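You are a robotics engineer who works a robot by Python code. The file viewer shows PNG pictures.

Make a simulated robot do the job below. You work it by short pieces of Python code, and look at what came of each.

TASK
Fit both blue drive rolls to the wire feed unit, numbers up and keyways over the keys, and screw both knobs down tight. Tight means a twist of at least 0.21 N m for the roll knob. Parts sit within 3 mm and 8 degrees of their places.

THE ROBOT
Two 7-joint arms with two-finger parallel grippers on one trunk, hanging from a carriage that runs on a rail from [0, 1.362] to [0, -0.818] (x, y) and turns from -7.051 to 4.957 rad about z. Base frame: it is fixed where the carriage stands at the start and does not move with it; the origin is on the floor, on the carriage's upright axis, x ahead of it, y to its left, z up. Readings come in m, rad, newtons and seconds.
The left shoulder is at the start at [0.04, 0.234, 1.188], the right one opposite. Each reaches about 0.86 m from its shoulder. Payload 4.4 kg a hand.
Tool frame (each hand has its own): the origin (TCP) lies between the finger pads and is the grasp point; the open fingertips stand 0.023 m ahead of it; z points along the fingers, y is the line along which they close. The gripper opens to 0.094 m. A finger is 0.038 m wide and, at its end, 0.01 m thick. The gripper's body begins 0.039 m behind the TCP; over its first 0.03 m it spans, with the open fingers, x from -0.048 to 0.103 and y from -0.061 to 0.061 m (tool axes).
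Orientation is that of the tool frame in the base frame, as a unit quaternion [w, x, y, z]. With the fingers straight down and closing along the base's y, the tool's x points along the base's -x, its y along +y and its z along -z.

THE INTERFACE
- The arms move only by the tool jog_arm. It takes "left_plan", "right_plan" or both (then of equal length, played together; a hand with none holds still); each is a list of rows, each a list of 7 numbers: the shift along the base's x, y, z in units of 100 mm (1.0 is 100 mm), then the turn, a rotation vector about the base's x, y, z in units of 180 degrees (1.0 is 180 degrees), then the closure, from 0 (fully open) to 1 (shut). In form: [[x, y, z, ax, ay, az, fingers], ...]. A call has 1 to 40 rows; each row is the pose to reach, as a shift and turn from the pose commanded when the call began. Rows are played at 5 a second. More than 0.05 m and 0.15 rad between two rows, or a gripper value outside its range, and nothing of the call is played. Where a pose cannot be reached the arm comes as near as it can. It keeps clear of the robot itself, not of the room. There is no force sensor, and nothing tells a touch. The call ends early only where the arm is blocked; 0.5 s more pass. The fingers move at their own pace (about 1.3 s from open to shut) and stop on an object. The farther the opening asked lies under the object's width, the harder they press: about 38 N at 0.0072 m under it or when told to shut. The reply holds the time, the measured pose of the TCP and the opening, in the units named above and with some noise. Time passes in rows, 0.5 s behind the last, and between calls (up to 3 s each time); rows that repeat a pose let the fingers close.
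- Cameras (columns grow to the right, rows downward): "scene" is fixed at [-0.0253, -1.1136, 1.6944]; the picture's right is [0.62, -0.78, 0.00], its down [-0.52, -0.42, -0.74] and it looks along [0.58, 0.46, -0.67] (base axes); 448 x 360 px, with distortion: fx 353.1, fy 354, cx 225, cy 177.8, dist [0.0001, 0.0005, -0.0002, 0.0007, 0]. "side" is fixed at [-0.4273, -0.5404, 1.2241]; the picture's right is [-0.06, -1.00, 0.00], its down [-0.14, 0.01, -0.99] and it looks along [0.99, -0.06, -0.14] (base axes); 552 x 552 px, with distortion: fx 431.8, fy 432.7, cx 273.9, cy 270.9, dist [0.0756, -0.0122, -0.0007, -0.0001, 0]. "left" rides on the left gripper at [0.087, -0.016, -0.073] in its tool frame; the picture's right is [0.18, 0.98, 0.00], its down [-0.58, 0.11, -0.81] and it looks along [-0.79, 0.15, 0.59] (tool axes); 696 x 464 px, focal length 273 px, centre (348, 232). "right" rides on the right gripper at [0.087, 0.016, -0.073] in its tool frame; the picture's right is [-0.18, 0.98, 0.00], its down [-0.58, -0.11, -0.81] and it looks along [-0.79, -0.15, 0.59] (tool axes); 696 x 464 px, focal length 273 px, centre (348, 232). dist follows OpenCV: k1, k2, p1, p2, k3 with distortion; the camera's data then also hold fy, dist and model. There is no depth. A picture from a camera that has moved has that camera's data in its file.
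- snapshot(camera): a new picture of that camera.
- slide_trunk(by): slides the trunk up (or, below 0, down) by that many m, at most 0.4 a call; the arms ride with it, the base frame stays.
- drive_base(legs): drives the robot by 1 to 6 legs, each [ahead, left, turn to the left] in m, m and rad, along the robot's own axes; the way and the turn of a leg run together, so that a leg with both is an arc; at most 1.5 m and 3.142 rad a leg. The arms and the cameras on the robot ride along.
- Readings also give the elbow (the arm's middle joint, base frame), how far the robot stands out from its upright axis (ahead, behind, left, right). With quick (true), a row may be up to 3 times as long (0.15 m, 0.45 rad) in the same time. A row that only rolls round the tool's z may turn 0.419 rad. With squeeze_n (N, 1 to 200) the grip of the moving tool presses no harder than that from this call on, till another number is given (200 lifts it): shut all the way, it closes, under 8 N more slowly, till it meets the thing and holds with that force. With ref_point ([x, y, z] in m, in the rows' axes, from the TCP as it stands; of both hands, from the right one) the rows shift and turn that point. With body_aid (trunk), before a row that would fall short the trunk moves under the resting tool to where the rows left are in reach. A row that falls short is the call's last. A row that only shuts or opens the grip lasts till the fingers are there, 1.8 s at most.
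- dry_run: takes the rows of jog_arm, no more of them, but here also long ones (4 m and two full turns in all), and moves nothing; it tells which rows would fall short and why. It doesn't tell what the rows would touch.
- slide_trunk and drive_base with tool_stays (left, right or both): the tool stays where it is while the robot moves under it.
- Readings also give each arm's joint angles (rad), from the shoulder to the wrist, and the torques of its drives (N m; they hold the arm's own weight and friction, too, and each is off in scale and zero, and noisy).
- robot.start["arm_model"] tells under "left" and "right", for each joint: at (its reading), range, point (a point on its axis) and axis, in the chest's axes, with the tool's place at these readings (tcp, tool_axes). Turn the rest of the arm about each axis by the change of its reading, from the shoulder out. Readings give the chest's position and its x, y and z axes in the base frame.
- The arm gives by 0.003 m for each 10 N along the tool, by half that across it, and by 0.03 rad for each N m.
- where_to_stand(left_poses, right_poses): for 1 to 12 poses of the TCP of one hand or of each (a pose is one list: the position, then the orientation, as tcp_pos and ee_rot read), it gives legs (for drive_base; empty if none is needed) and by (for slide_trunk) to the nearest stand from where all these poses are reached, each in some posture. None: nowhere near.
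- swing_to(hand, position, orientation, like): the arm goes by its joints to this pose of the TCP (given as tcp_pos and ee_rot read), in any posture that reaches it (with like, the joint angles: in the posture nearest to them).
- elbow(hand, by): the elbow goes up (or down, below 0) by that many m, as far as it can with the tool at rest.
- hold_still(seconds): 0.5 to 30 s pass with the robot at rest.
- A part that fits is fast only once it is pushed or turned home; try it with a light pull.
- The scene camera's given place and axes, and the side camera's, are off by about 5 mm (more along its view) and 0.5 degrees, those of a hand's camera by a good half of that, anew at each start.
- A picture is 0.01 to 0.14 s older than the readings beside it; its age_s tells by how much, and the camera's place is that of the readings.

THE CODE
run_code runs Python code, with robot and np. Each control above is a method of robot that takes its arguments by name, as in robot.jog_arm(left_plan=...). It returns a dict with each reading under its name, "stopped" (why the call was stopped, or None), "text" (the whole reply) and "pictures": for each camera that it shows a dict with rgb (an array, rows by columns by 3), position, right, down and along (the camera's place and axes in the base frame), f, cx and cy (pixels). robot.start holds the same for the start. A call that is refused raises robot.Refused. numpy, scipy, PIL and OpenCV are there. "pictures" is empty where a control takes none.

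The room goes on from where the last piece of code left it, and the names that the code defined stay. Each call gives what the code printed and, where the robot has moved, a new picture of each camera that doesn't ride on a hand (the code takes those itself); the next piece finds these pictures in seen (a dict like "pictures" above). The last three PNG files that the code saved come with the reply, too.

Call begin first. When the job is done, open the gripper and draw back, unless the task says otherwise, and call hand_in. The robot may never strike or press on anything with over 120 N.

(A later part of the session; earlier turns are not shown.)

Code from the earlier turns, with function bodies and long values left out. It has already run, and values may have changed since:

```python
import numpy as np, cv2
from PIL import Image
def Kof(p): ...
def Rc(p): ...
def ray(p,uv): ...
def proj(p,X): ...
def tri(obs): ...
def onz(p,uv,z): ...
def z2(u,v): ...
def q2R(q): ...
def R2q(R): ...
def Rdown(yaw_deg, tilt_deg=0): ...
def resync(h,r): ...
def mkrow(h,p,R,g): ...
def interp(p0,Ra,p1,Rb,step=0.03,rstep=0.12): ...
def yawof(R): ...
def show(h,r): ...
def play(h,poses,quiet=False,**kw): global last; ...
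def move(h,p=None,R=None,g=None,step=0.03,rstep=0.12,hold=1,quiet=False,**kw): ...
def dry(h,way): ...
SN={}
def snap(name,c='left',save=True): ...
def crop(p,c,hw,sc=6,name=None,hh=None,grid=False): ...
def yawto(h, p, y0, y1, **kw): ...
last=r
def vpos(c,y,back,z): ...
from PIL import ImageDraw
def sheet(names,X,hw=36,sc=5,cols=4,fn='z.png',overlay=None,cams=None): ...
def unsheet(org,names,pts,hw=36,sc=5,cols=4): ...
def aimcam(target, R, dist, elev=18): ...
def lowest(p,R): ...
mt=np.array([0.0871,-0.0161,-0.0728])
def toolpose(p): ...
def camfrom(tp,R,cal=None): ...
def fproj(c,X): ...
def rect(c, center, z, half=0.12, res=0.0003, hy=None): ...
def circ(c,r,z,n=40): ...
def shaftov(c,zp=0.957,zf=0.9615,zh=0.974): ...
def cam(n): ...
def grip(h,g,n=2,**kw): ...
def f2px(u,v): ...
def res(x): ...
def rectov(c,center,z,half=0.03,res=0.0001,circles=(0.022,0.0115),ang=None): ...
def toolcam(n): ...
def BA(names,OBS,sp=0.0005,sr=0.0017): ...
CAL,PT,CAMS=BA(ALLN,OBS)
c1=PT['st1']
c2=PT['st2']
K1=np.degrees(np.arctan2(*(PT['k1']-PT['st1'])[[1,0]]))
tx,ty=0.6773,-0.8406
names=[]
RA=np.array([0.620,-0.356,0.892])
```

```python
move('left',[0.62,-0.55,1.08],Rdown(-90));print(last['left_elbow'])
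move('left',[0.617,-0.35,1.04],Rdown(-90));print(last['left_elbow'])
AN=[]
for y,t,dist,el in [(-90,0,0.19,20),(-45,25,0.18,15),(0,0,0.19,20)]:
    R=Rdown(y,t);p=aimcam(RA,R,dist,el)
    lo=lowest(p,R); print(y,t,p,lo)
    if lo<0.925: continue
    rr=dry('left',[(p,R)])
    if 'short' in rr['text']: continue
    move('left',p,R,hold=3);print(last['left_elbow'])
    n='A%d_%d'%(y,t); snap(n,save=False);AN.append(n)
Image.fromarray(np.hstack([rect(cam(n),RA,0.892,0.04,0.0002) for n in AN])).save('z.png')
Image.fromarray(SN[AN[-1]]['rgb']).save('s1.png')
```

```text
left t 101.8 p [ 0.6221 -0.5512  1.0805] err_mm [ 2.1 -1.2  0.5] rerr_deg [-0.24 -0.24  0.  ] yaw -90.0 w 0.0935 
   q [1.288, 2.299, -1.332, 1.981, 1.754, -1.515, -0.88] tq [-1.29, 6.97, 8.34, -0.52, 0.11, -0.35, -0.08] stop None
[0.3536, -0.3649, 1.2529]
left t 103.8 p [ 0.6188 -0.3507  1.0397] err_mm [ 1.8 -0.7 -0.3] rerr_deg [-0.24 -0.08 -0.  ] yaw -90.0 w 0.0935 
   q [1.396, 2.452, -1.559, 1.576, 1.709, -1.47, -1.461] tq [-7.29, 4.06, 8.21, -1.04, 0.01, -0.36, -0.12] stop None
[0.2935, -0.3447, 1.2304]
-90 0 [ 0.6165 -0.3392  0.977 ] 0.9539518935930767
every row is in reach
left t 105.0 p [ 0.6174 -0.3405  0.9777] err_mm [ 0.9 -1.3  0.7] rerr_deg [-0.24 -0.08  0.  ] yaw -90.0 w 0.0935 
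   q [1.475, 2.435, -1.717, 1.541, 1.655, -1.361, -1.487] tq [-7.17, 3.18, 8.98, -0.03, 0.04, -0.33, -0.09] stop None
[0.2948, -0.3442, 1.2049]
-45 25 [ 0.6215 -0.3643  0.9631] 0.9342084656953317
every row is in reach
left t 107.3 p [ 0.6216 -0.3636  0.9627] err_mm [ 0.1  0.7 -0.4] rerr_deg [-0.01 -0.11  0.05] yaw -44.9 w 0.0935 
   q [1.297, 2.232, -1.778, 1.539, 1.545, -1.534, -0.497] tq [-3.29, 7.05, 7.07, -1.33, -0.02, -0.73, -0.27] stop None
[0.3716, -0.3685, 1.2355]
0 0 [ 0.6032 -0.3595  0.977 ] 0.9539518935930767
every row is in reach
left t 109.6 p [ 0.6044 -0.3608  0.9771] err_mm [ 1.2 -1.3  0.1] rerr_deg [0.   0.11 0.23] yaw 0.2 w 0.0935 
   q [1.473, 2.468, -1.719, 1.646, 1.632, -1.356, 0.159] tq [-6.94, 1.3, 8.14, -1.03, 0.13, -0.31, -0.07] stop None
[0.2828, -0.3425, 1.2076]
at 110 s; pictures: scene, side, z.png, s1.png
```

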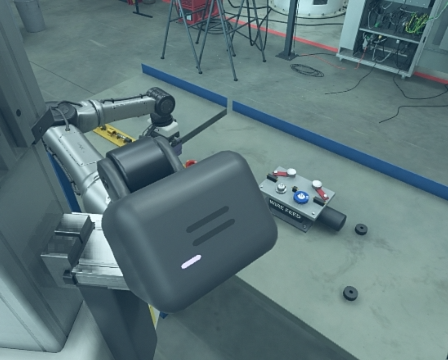

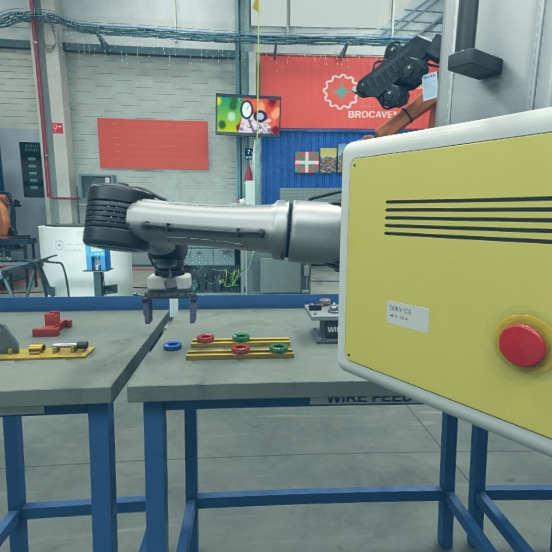

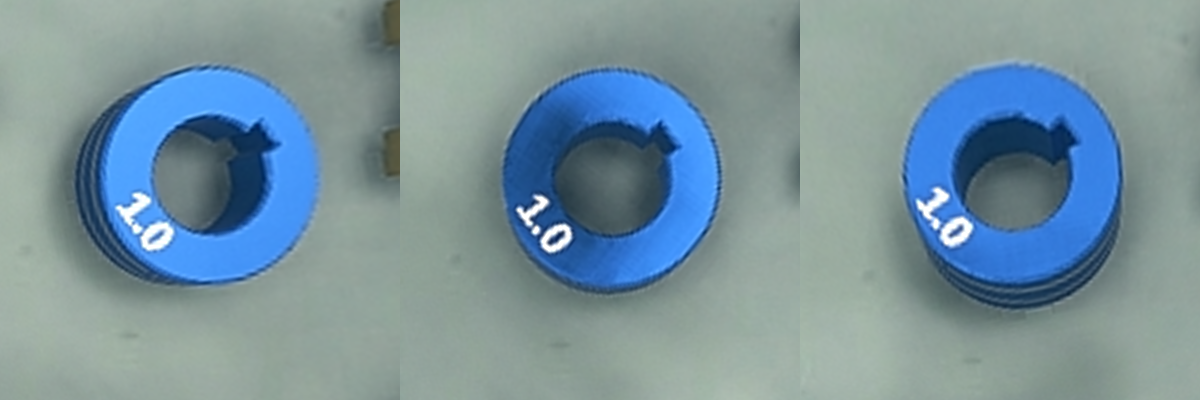

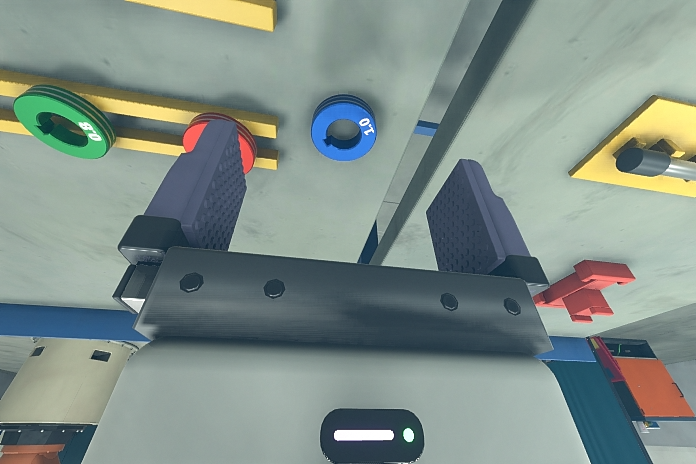

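```python
RA=np.array([0.6248,-0.3584,0.892]);kA=-53.2
yA=-87-(K1-kA);print(yA)
yawto('left',[RA[0]-0.001,RA[1]+0.0007,0.977],0,yA)
move('left',[RA[0]-0.001,RA[1]+0.0007,0.935],g=0.40,step=0.012,hold=4)
snap('m0')
def fingers(tp,R,w):
    out=[]
    for sgn in(-1,1):
        out.append([tp+R.apply([x,sgn*(w/2+t),0.023]) for x,t in[(-.019,0),(.019,0),(.019,.011),(-.019,.011),(-.019,0)]])
    return out
def rectf(c,center,z,tp,R,w,half=0.05,res=0.00016,**kw):
    im=Image.fromarray(rectov(c,center,z,half,res,**kw));d=ImageDraw.Draw(im);m=half/res
    for f in fingers(tp,R,w): d.line([(m-(p[1]-center[1])/res,m-(p[0]-center[0])/res) for p in f],fill=(255,0,255))
    return np.array(im)
Image.fromarray(np.hstack([rectf(cam(n),RA,0.892,RA,Rdown(yA),0.057,ang=kA) for n in ['A-45_25','m0']])).save('z.png')
```

```text
-105.3070142081632
left t 112.9 p [ 0.6243 -0.3578  0.9766] err_mm [ 0.5 -0.1 -0.4] rerr_deg [-0.12  0.34  0.03] yaw -105.3 w 0.0935 
   q [1.518, 2.412, -1.717, 1.566, 1.613, -1.395, -1.702] tq [-5.69, 2.18, 8.74, 0.14, 0.09, -0.29, -0.18] stop None
left t 114.6 p [ 0.6249 -0.3569  0.935 ] err_mm [1.1 0.8 0. ] rerr_deg [-0.12  0.34  0.03] yaw -105.3 w 0.0566 
   q [1.569, 2.398, -1.827, 1.543, 1.581, -1.318, -1.703] tq [-6.31, 0.24, 8.56, 0.37, 0.09, -0.24, -0.14] stop None
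at 115 s; pictures: scene, side, m0.png, z.png
```

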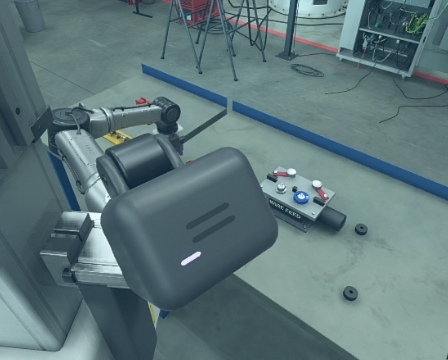

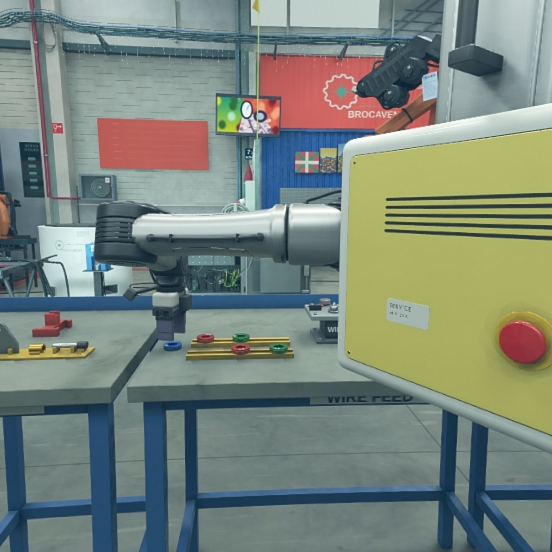

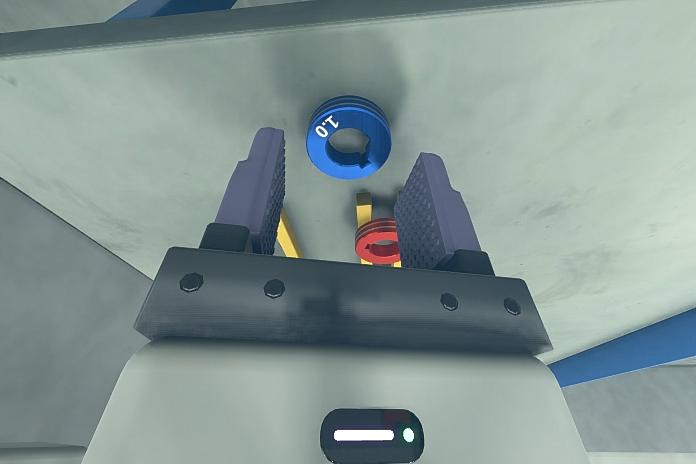

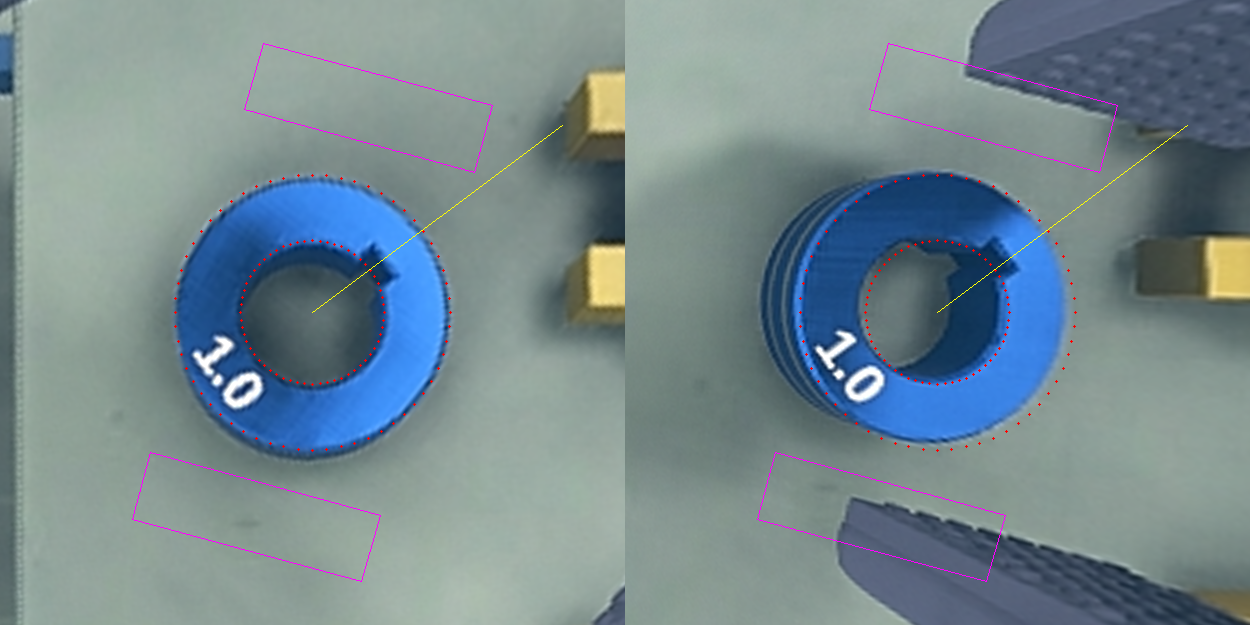

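```python
px,py=0.6243,-0.3578
move('left',[px,py,0.9045],step=0.007,hold=2)
snap('m1',save=False);print(toolpose(SN['m1'])[0])
grip('left',1.0,n=3,squeeze_n=35)
snap('m2',save=False);print(toolpose(SN['m2'])[0])
move('left',[px,py,0.93],step=0.008,quiet=True)
move('left',[px,py,1.05],hold=2)
snap('m3')
Image.fromarray(np.hstack([rectov(toolcam(n),(0,0),-0.0128,half=0.028,res=0.00012,ang=kA-yA) for n in('m1','m2','m3')])).save('z.png')
```

```text
left t 116.1 p [ 0.6239 -0.3587  0.9035] err_mm [-0.4 -0.9 -1. ] rerr_deg [-0.12  0.34  0.03] yaw -105.3 w 0.0566 
   q [1.59, 2.382, -1.885, 1.524, 1.573, -1.274, -1.705] tq [-5.74, -0.48, 7.82, -0.39, 0.14, -0.21, -0.09] stop None
[ 0.6242 -0.3584  0.9036]
left t 117.5 p [ 0.624  -0.3587  0.9036] err_mm [-0.3 -0.9 -0.9] rerr_deg [-0.12  0.34  0.03] yaw -105.3 w 0.043 
   q [1.592, 2.382, -1.885, 1.524, 1.573, -1.274, -1.705] tq [-6.26, -0.47, 8.1, 0.7, 0.03, -0.2, -0.19] stop None
[ 0.6243 -0.3584  0.9037]
left t 119.9 p [ 0.6261 -0.3576  1.0502] err_mm [1.8 0.2 0.2] rerr_deg [-0.12  0.34  0.03] yaw -105.3 w 0.043 
   q [1.405, 2.431, -1.513, 1.569, 1.698, -1.524, -1.71] tq [-6.42, 4.05, 8.53, -1.05, 0.2, -0.28, -0.13] stop None
at 120 s; pictures: scene, side, m3.png, z.png
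```

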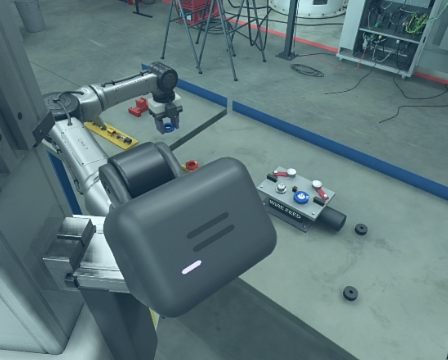

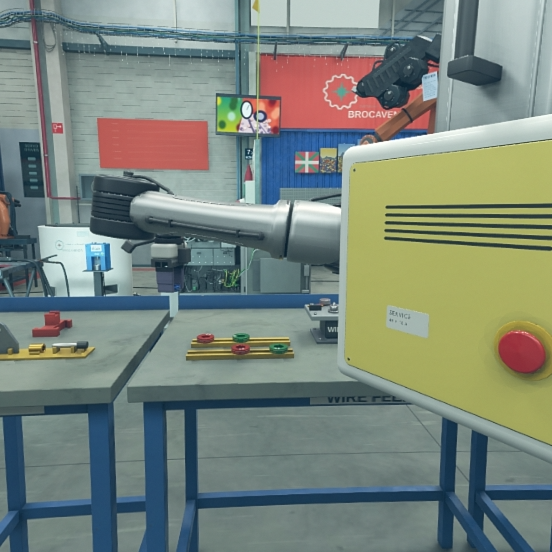

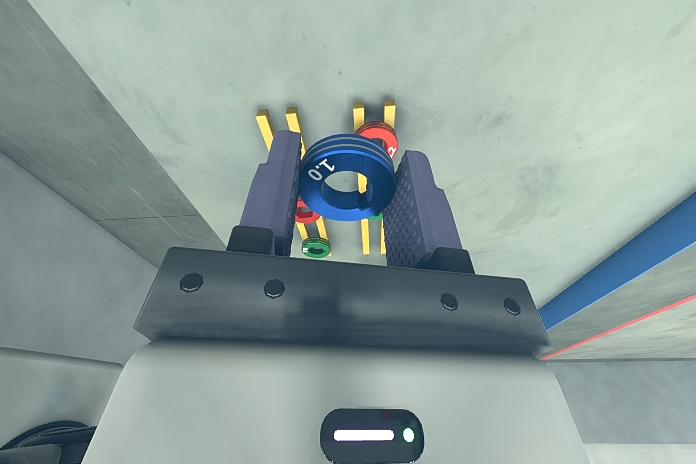

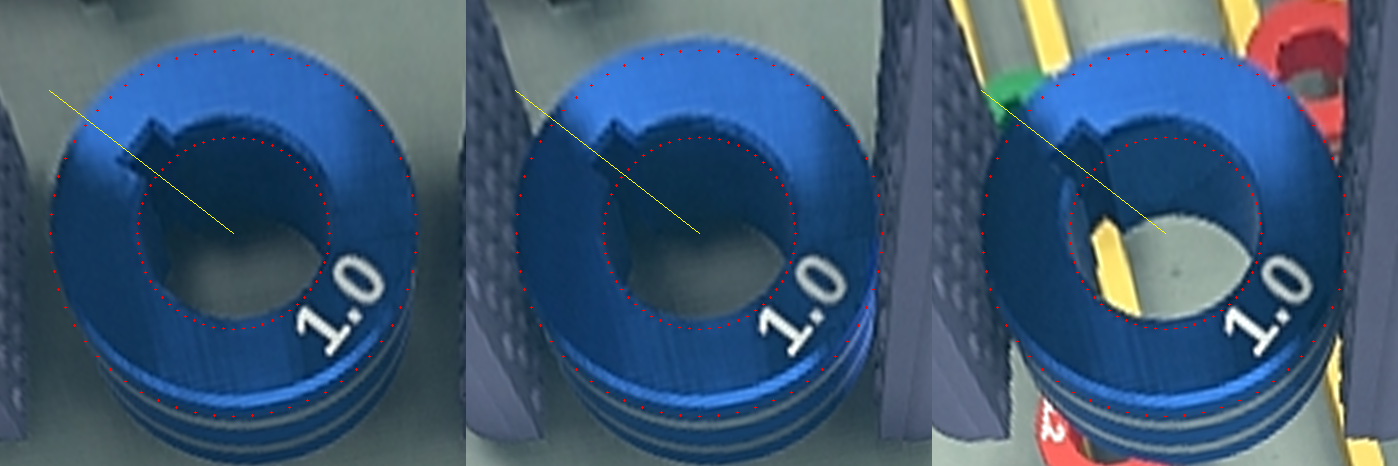

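```python
yF=-86.5
tx,ty=0.6773,-0.7731
move('left',[0.64,-0.58,1.06],Rdown(yF),quiet=True)
move('left',[tx,ty,1.04],hold=2)
snap('n0',save=False);print(toolpose(SN['n0'])[0])
move('left',[tx,ty,1.014],step=0.008,hold=2)
snap('n1');print(toolpose(SN['n1'])[0])
sheet(['n0','n1'],[c1[0],c1[1],0.975],hw=60,sc=6,cols=2,fn='s1.png',overlay=shaftov(c1,0.956,0.9612,0.9735),cams=cam)
Image.fromarray(np.hstack([rectov(toolcam(n),(0,0),-0.0116,ang=51.5) for n in('n0','n1')])).save('z.png')
```

```text
left t 124.0 p [ 0.6765 -0.7724  1.0399] err_mm [-0.8  0.7 -0.1] rerr_deg [-0.07 -0.25  0.31] yaw -86.2 w 0.043 
   q [1.203, 1.723, -1.187, 1.881, 1.627, -1.571, -0.344] tq [11.52, 8.53, 8.58, 0.18, 0.29, -0.12, -0.2] stop None
[ 0.6766 -0.7722  1.0397]
left t 125.3 p [ 0.6793 -0.7727  1.0138] err_mm [ 2.   0.4 -0.2] rerr_deg [-0.24 -0.25  0.31] yaw -86.2 w 0.043 
   q [1.166, 1.723, -1.227, 1.885, 1.607, -1.494, -0.342] tq [10.91, 8.6, 8.59, 0.0, 0.05, -0.17, 0.02] stop None
[ 0.6782 -0.773   1.014 ]
at 125 s; pictures: scene, side, n1.png, s1.png, z.png
```

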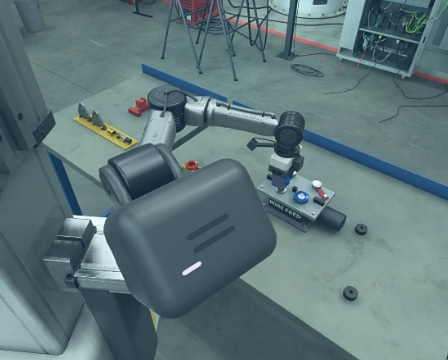

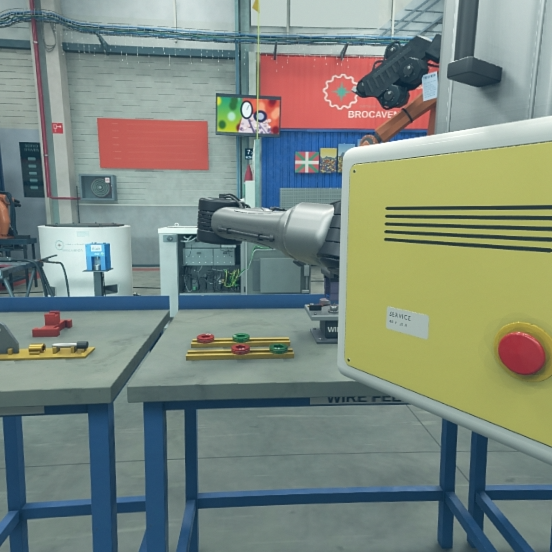

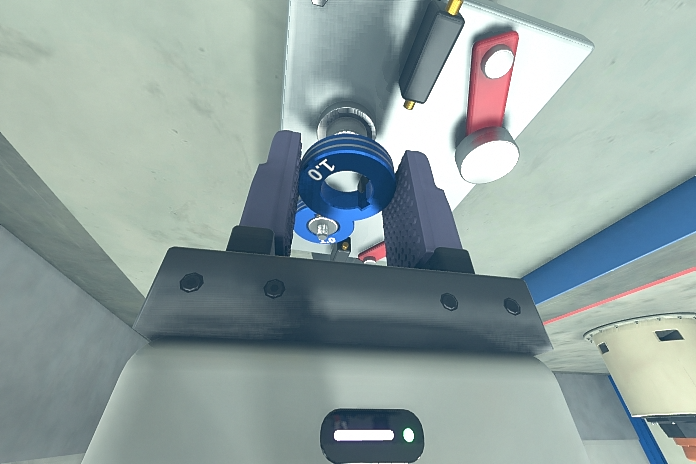

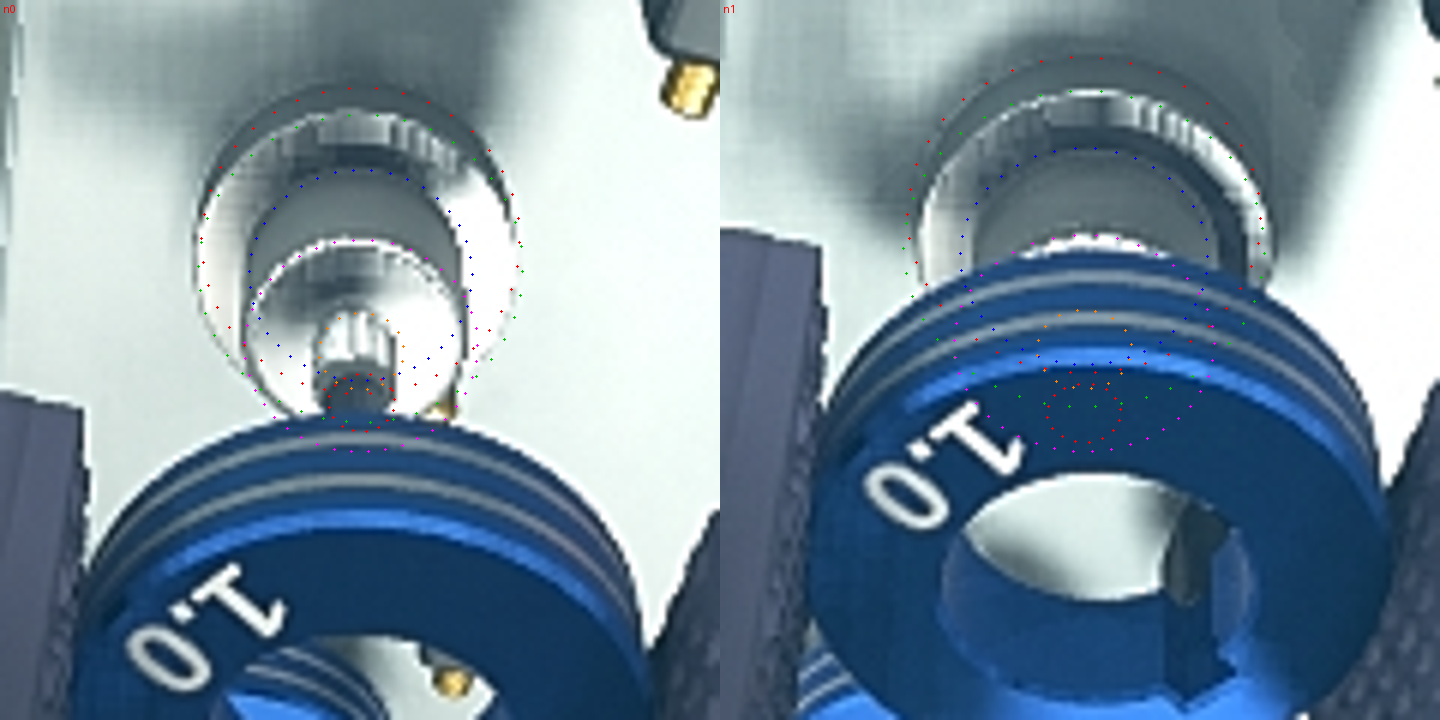

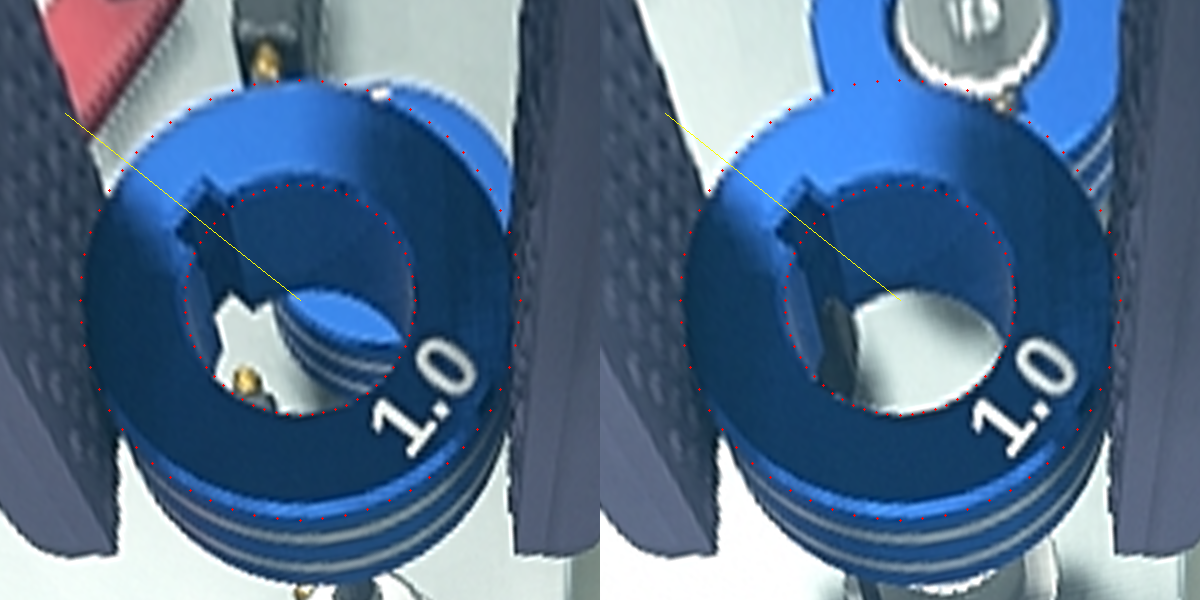

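```python
tx,ty=0.6775,-0.7738
names=[]
for z in [1.001,0.9955,0.9925,0.989]:
    move('left',[tx,ty,z],Rdown(-86.7),step=0.004 if z>1 else 0.002,hold=2)
    n='o%d'%round(z*1e4);snap(n,save=False);names.append(n);tp=toolpose(SN[n])[0];print(tp)
    if tp[2]-z>0.0016: break
sheet(names,[c1[0],c1[1],0.975],hw=55,sc=5,cols=2,fn='s1.png',overlay=shaftov(c1,0.956,0.9612,0.9735),cams=cam)
```

```text
left t 126.6 p [ 0.6771 -0.7736  1.0002] err_mm [-0.4  0.2 -0.8] rerr_deg [-0.08 -0.08 -0.06] yaw -86.8 w 0.043 
   q [1.147, 1.721, -1.25, 1.885, 1.597, -1.457, -0.349] tq [11.67, 9.9, 9.18, 0.2, 0.08, -0.34, -0.16] stop None
[ 0.6765 -0.7734  1.0003]
left t 127.7 p [ 0.6784 -0.7735  0.9951] err_mm [ 0.9  0.3 -0.4] rerr_deg [-0.08 -0.08 -0.06] yaw -86.8 w 0.043 
   q [1.14, 1.716, -1.257, 1.883, 1.593, -1.443, -0.349] tq [11.36, 9.37, 8.46, 0.06, 0.22, -0.3, -0.26] stop None
[ 0.6784 -0.7738  0.9953]
left t 128.6 p [ 0.6775 -0.7745  0.9921] err_mm [ 0.  -0.7 -0.4] rerr_deg [-0.08 -0.08 -0.06] yaw -86.8 w 0.043 
   q [1.136, 1.716, -1.26, 1.883, 1.59, -1.435, -0.349] tq [12.24, 9.49, 9.83, 0.35, 0.13, -0.38, -0.13] stop None
[ 0.6771 -0.7745  0.9923]
left t 129.5 p [ 0.6767 -0.7747  0.9881] err_mm [-0.8 -0.9 -0.9] rerr_deg [-0.08 -0.08 -0.06] yaw -86.8 w 0.043 
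   q [1.131, 1.716, -1.267, 1.881, 1.588, -1.426, -0.347] tq [11.42, 10.36, 8.12, -0.82, 0.2, -0.26, -0.21] stop None
[ 0.677  -0.7747  0.9883]
at 130 s; pictures: scene, side, s1.png
```

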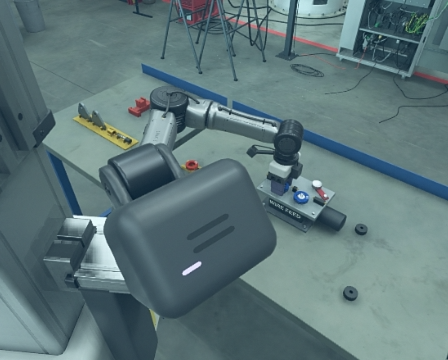

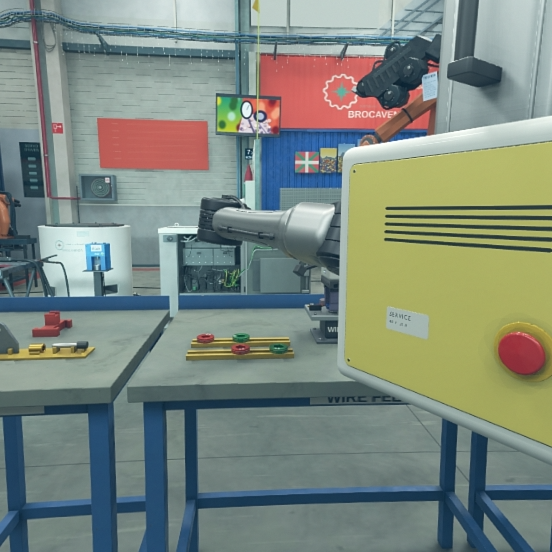

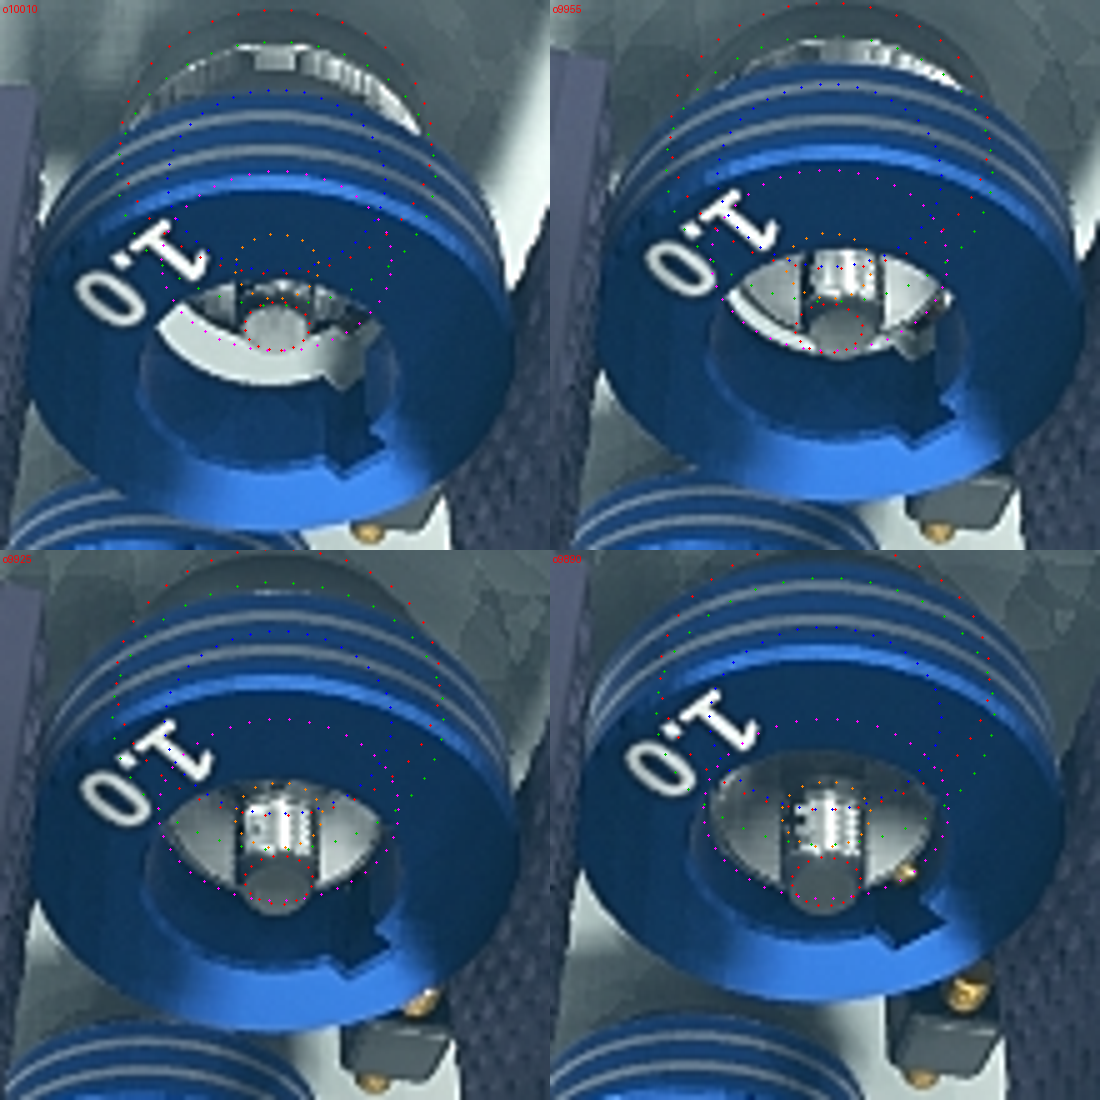

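```python
for z in [0.9855,0.9835,0.981]:
    move('left',[tx,ty,z],step=0.002,hold=2)
snap('o1',save=False);tp=toolpose(SN['o1'])[0];print(tp)
assert tp[2]<0.9855
move('left',[tx,ty,0.9842],hold=1,quiet=True)
grip('left',0.36)
move('left',[tx,ty,1.03],step=0.012,hold=2)
snap('o2')
sheet(['o1','o2'],[c1[0],c1[1],0.975],hw=55,sc=5,cols=2,fn='s1.png',overlay=[(circ(c1,0.022,0.973),(255,0,0))],cams=cam)
```

```text
left t 130.4 p [ 0.6781 -0.775   0.9848] err_mm [ 0.6 -1.2 -0.7] rerr_deg [-0.08 -0.08 -0.06] yaw -86.8 w 0.043 
   q [1.126, 1.712, -1.271, 1.88, 1.585, -1.417, -0.347] tq [11.28, 10.15, 8.81, 0.32, 0.18, -0.29, -0.19] stop None
left t 131.3 p [ 0.6781 -0.7749  0.9843] err_mm [ 0.6 -1.1  0.8] rerr_deg [-0.16 -0.   -0.06] yaw -86.8 w 0.043 
   q [1.124, 1.714, -1.272, 1.88, 1.587, -1.414, -0.349] tq [10.38, 8.85, 7.46, -0.85, -0.01, -0.22, -0.18] stop None
left t 132.2 p [ 0.6782 -0.7749  0.9843] err_mm [ 0.7 -1.1  3.3] rerr_deg [-0.08  0.08  0.02] yaw -86.7 w 0.043 
   q [1.124, 1.712, -1.272, 1.878, 1.59, -1.414, -0.351] tq [8.46, 8.03, 5.34, -1.24, -0.21, -0.02, -0.12] stop None
[ 0.6779 -0.7741  0.9845]
left t 133.7 p [ 0.677  -0.7741  0.9827] err_mm [-0.5 -0.3 -1.5] rerr_deg [0.   0.   0.02] yaw -86.7 w 0.0598 
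   q [1.121, 1.714, -1.272, 1.88, 1.585, -1.412, -0.349] tq [11.64, 10.37, 8.39, 0.11, 0.22, -0.29, -0.11] stop None
left t 135.0 p [ 0.678  -0.7747  1.0307] err_mm [ 0.5 -0.9  0.7] rerr_deg [-0.08 -0.08  0.02] yaw -86.7 w 0.0598 
   q [1.176, 1.723, -1.178, 1.883, 1.627, -1.553, -0.351] tq [10.97, 8.3, 8.08, -0.88, 0.16, -0.17, -0.25] stop None
at 135 s; pictures: scene, side, o2.png, s1.png
```

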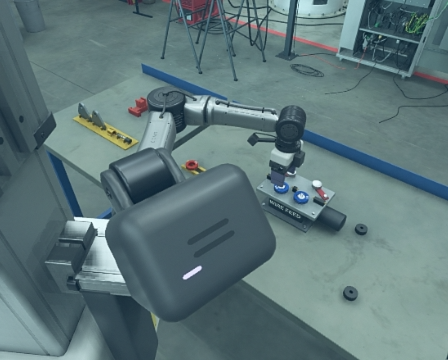

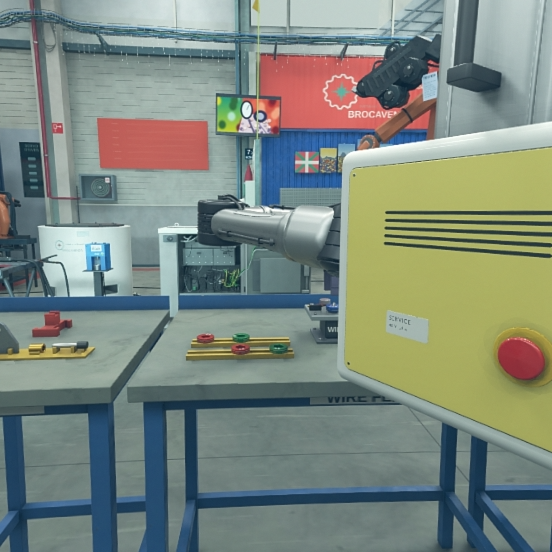

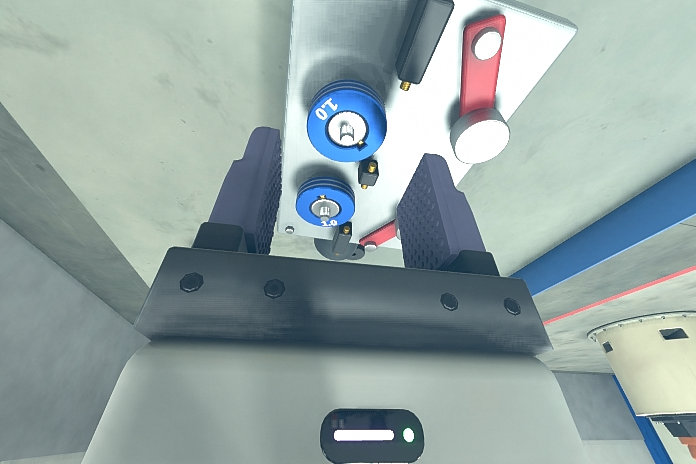

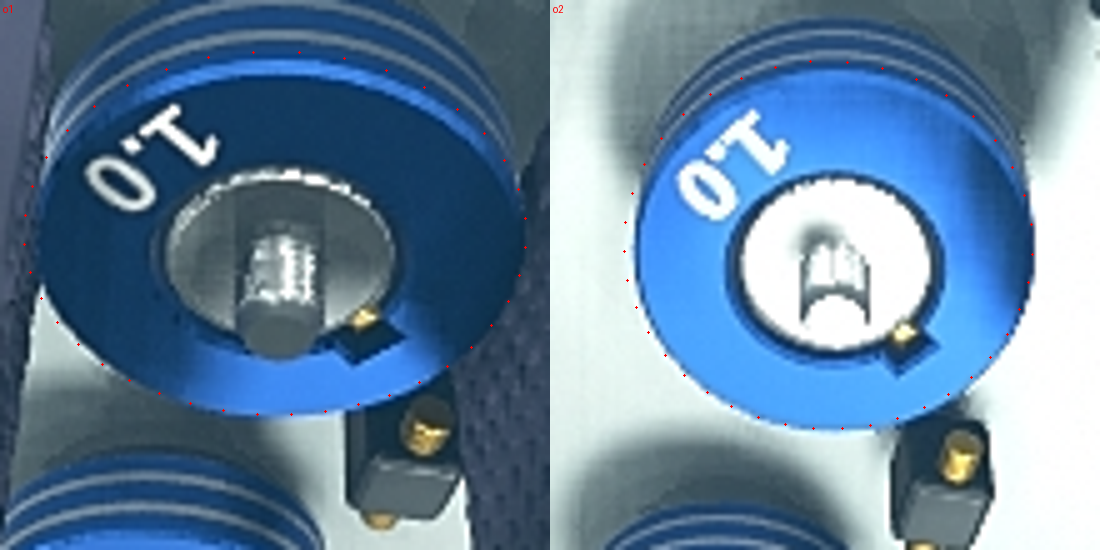

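```python
print(last['chest position'],last['trunk travel left (down, up)'])
KN1=np.array([0.530,-1.072,0.895])
move('left',[0.60,-0.92,1.07],Rdown(-90),g=0.0)
move('left',[0.53,-1.05,1.04],Rdown(-90))
N1=[]
for y,t,dist,el in [(-90,0,0.19,20),(-135,25,0.17,15),(-180,0,0.19,20),(-90,-15,0.16,15),(0,0,0.19,20)]:
    R=Rdown(y,t);p=aimcam(KN1,R,dist,el)
    lo=lowest(p,R); print(y,t,p,lo)
    if lo<0.912: continue
    rr=dry('left',[(p,R)])
    if 'short' in rr['text']: continue
    move('left',p,R,hold=3)
    n='K%d_%d'%(y,t); snap(n,save=False);N1.append(n)
ok1=sheet(N1,KN1,hw=45,sc=5,cols=3,fn='s1.png',cams=cam)
```

```text
[0.0006, -0.8062, 1.1727] [-0.314, 0.456]
left t 136.8 p [ 0.6003 -0.9186  1.0712] err_mm [0.3 1.4 1.2] rerr_deg [ 0.  0. -0.] yaw -90.0 w 0.0942 
   q [1.264, 1.36, -1.07, 1.977, 1.59, -1.778, 0.023] tq [17.26, 6.52, 8.39, 0.56, 0.27, -0.25, -0.26] stop None
left t 138.5 p [ 0.5311 -1.0487  1.0394] err_mm [ 1.1  1.3 -0.6] rerr_deg [ 0.  0. -0.] yaw -90.0 w 0.0942 
   q [1.269, 0.983, -1.115, 1.894, 1.473, -1.813, 0.281] tq [22.65, 4.76, 8.23, 1.25, 0.21, -0.26, -0.19] stop None
-90 0 [ 0.5265 -1.0552  0.98  ] 0.9569518935930766
every row is in reach
left t 139.9 p [ 0.5274 -1.0542  0.98  ] err_mm [0.9 1.  0. ] rerr_deg [ 0.  0. -0.] yaw -90.0 w 0.0942 
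   q [1.196, 0.977, -1.187, 1.883, 1.393, -1.696, 0.274] tq [23.63, 4.14, 8.9, 1.4, 0.09, -0.31, -0.11] stop None
-135 25 [ 0.5209 -1.0759  0.9564] 0.9275411574178115
every row is in reach
left t 142.1 p [ 0.5213 -1.0759  0.9561] err_mm [ 0.4  0.  -0.3] rerr_deg [ 0.02 -0.14  0.28] yaw -134.7 w 0.0942 
   q [1.506, 0.78, -1.695, 1.777, 1.335, -1.824, -0.365] tq [25.14, 1.55, 8.51, 0.51, -0.07, -0.75, -0.19] stop None
-180 0 [ 0.5468 -1.0685  0.98  ] 0.9569518935930766
every row is in reach
left t 144.4 p [ 0.5471 -1.0681  0.9789] err_mm [ 0.3  0.4 -1.1] rerr_deg [0.   0.34 0.11] yaw -179.9 w 0.0942 
   q [1.511, 0.981, -1.585, 1.789, 1.529, -1.515, -1.34] tq [23.3, 0.21, 8.18, 0.34, 0.01, -0.34, -0.17] stop None
-90 -15 [ 0.5275 -1.0475  0.942 ] 0.9148927078630181
every row is in reach
left t 147.9 p [ 0.5276 -1.0485  0.942 ] err_mm [ 0.1 -1.  -0. ] rerr_deg [ 0.06  0.31 -0.12] yaw -90.0 w 0.0942 
   q [1.351, 1.127, -1.529, 1.991, 1.346, -1.213, 0.305] tq [21.55, 2.27, 9.01, 1.29, 0.18, -0.04, -0.21] stop None
0 0 [ 0.5132 -1.0755  0.98  ] 0.9569518935930766
every row is in reach
left t 151.4 p [ 0.5137 -1.0759  0.9786] err_mm [ 0.5 -0.4 -1.4] rerr_deg [ 0.   -0.11  0.34] yaw 0.3 w 0.0942 
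   q [1.424, 0.942, -1.471, 1.859, 1.482, -1.578, 1.908] tq [23.97, 1.61, 9.08, 0.9, 0.14, -0.26, -0.21] stop None
at 151 s; pictures: scene, side, s1.png
```

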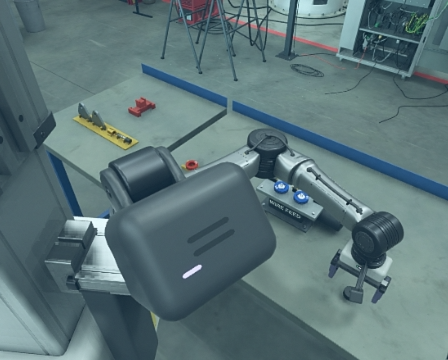

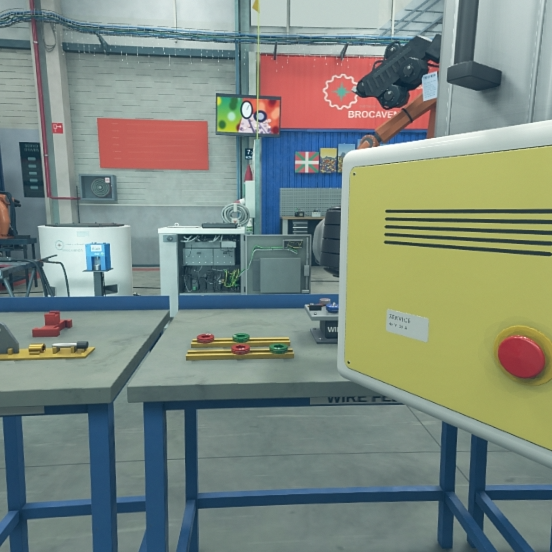

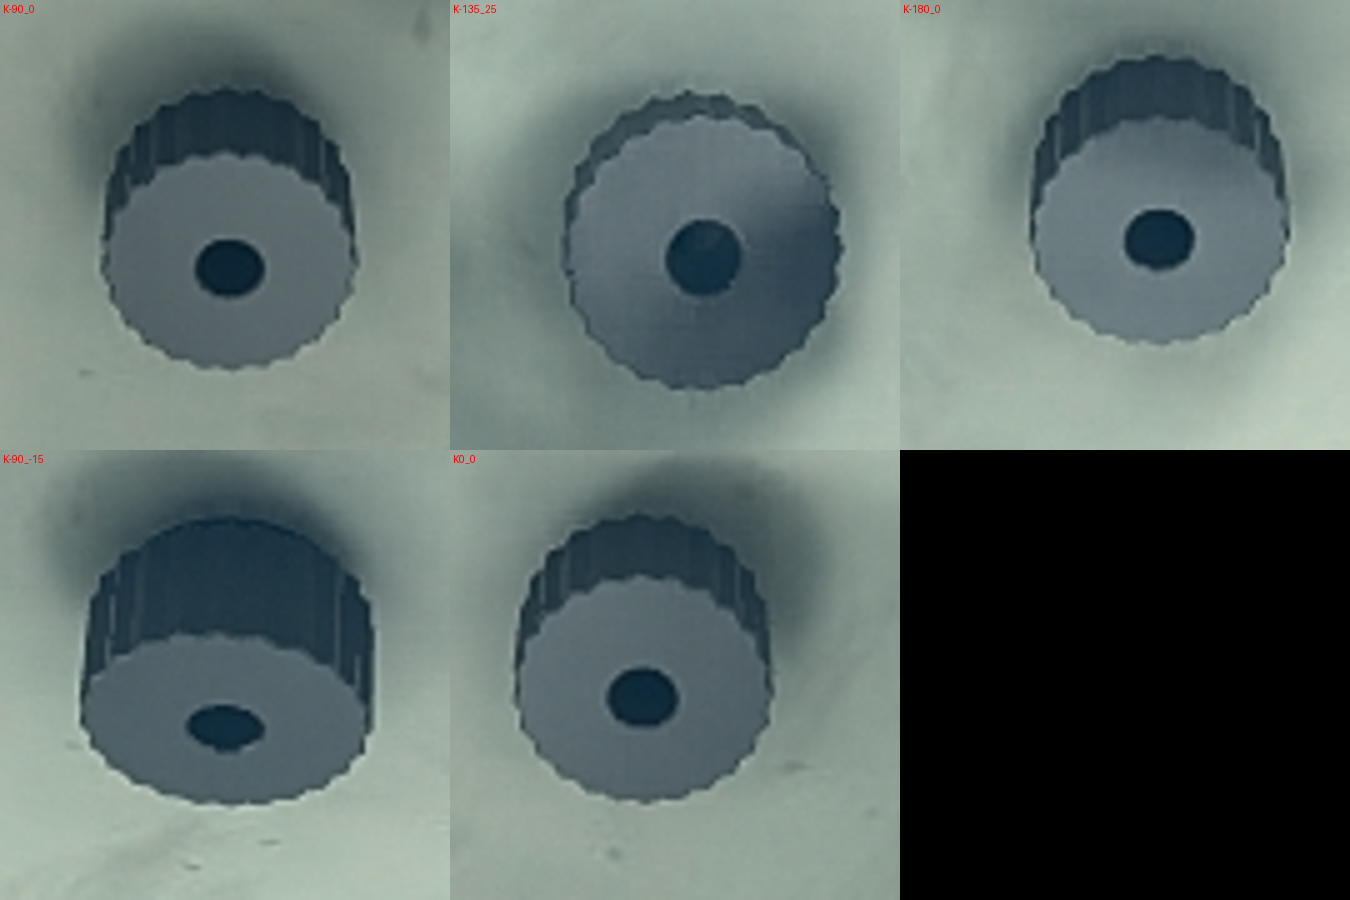

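```python
ob_=unsheet(ok1,N1,[(230,268),(703,258),(1159,239),(226,727),(642,697)],45,5,3)
X,e=tri([(cam(n),uv) for n,uv in ob_.items()]);print(X,e)
KN1=X
R=Rdown(0,35)
campos=KN1+np.array([0,0,0.165]); p=campos-R.apply(mt+CAL[:3]); print(p,lowest(p,R))
rr=dry('left',[(p,R)])
if 'short' in rr['text']:
    R=Rdown(-135,35);p=campos-R.apply(mt+CAL[:3]);print(p,lowest(p,R)); rr=dry('left',[(p,R)])
    move('left',[0.53,-1.075,0.99],Rdown(-70),quiet=True)
assert lowest(p,R)>0.915 and 'short' not in rr['text']
move('left',p,R,hold=3);snap('Ktop',save=False)
sheet(N1+['Ktop'],KN1,hw=45,sc=5,cols=3,fn='s1.png',cams=cam,overlay=[(circ(KN1,0.017,KN1[2]),(255,0,0)),(circ(KN1,0.017,0.880),(255,255,0)),(circ(KN1,0.0045,KN1[2],16),(0,255,0))])
```

```text
[ 0.531  -1.076   0.8988] [array([-0.3,  0.6]), array([ 0.8, -0.4]), array([0.1, 0.6]), array([ 0.6, -0.4]), array([ 0.7, -0.6])]
[ 0.558  -1.0601  0.953 ] 0.9232967412043018
every row is in reach
left t 153.3 p [ 0.558  -1.0608  0.9526] err_mm [ 0.  -0.7 -0.4] rerr_deg [ 0.21 -0.09  0.29] yaw 0.4 w 0.0942 
   q [1.257, 0.97, -1.344, 1.463, 2.004, -1.588, 1.461] tq [25.74, 4.89, 8.28, 1.59, 0.49, -0.43, -0.1] stop None
at 153 s; pictures: scene, side, s1.png
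```

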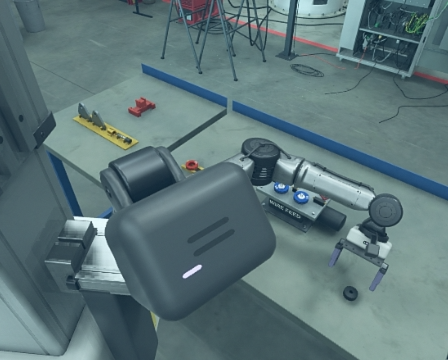

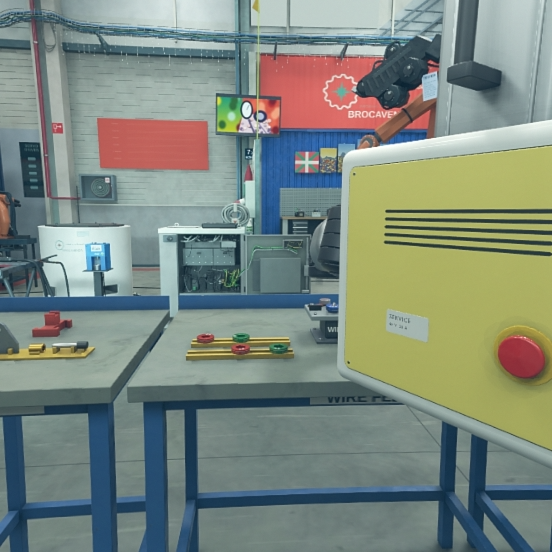

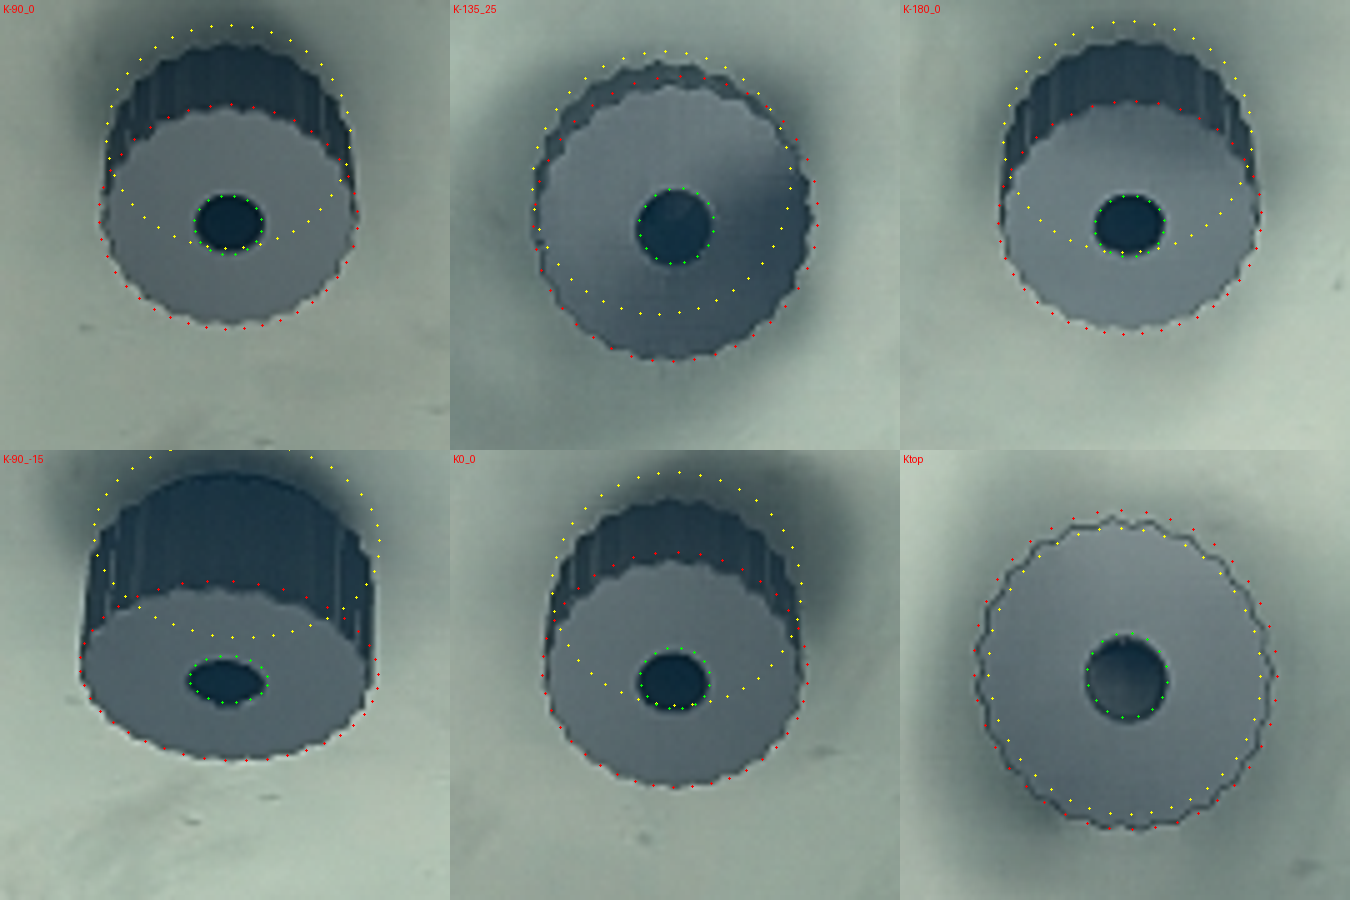

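```python
c=cam('Ktop');uv=proj(c,KN1)
a=np.array(crop(c,uv,16,18)[0]).astype(float)
c2_=cam('K-90_-15');b=np.array(crop(c2_,proj(c2_,KN1-[0,0,0.012]),36,8)[0]).astype(float)
Image.fromarray(np.clip(np.hstack([a,b])*2.0,0,255).astype(np.uint8)).save('z.png')
u,v=np.round(uv).astype(int)
print(c['rgb'][v:v+4,u-3:u+1].mean((0,1)),c['rgb'][v-4:v,u-18:u-14].mean((0,1)),c['rgb'][v+20:v+24,u-32:u-28].mean((0,1)))
```

```text
[47.9375 66.75   76.5625] [ 95.75   111.3125 116.125 ] [105.5    122.375  118.8125]
at 153 s; pictures: z.png
```

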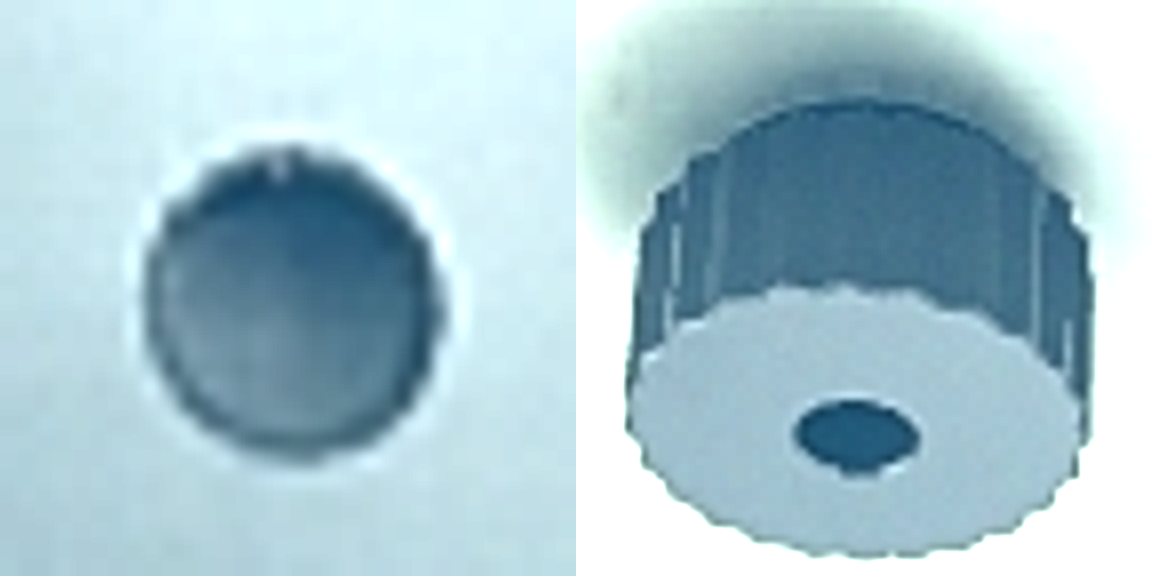

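```python
R=Rdown(0,35)
HN=['Ktop']
for i,d in enumerate([(0.0,0.026),(-0.026,0.0)]):
    campos=KN1+np.array([d[0],d[1],0.158]); p=campos-R.apply(mt+CAL[:3]); assert lowest(p,R)>0.915
    move('left',p,R,hold=3,quiet=True);snap('Kh%d'%i,save=False);HN.append('Kh%d'%i)
tiles=[]
for n in HN+['K-135_25']:
    c=cam(n);im=rect(c,KN1,KN1[2],0.008,0.00005).astype(float)
    im=Image.fromarray(np.clip(im*2.2,0,255).astype(np.uint8));d=ImageDraw.Draw(im)
    for z,col in [(0.880,(255,0,0)),(0.889,(255,255,0))]:
        for P_ in circ(KN1,0.0045,z,24):
            o=c['position'];Q=o+(P_-o)*(KN1[2]-o[2])/(P_[2]-o[2])
            u,v=160-(Q[1]-KN1[1])/0.00005,160-(Q[0]-KN1[0])/0.00005;d.ellipse((u-1,v-1,u+1,v+1),fill=col)
    tiles.append(np.array(im))
Image.fromarray(np.hstack(tiles)).save('z.png')
```

```text
at 155 s; pictures: scene, side, z.png
```

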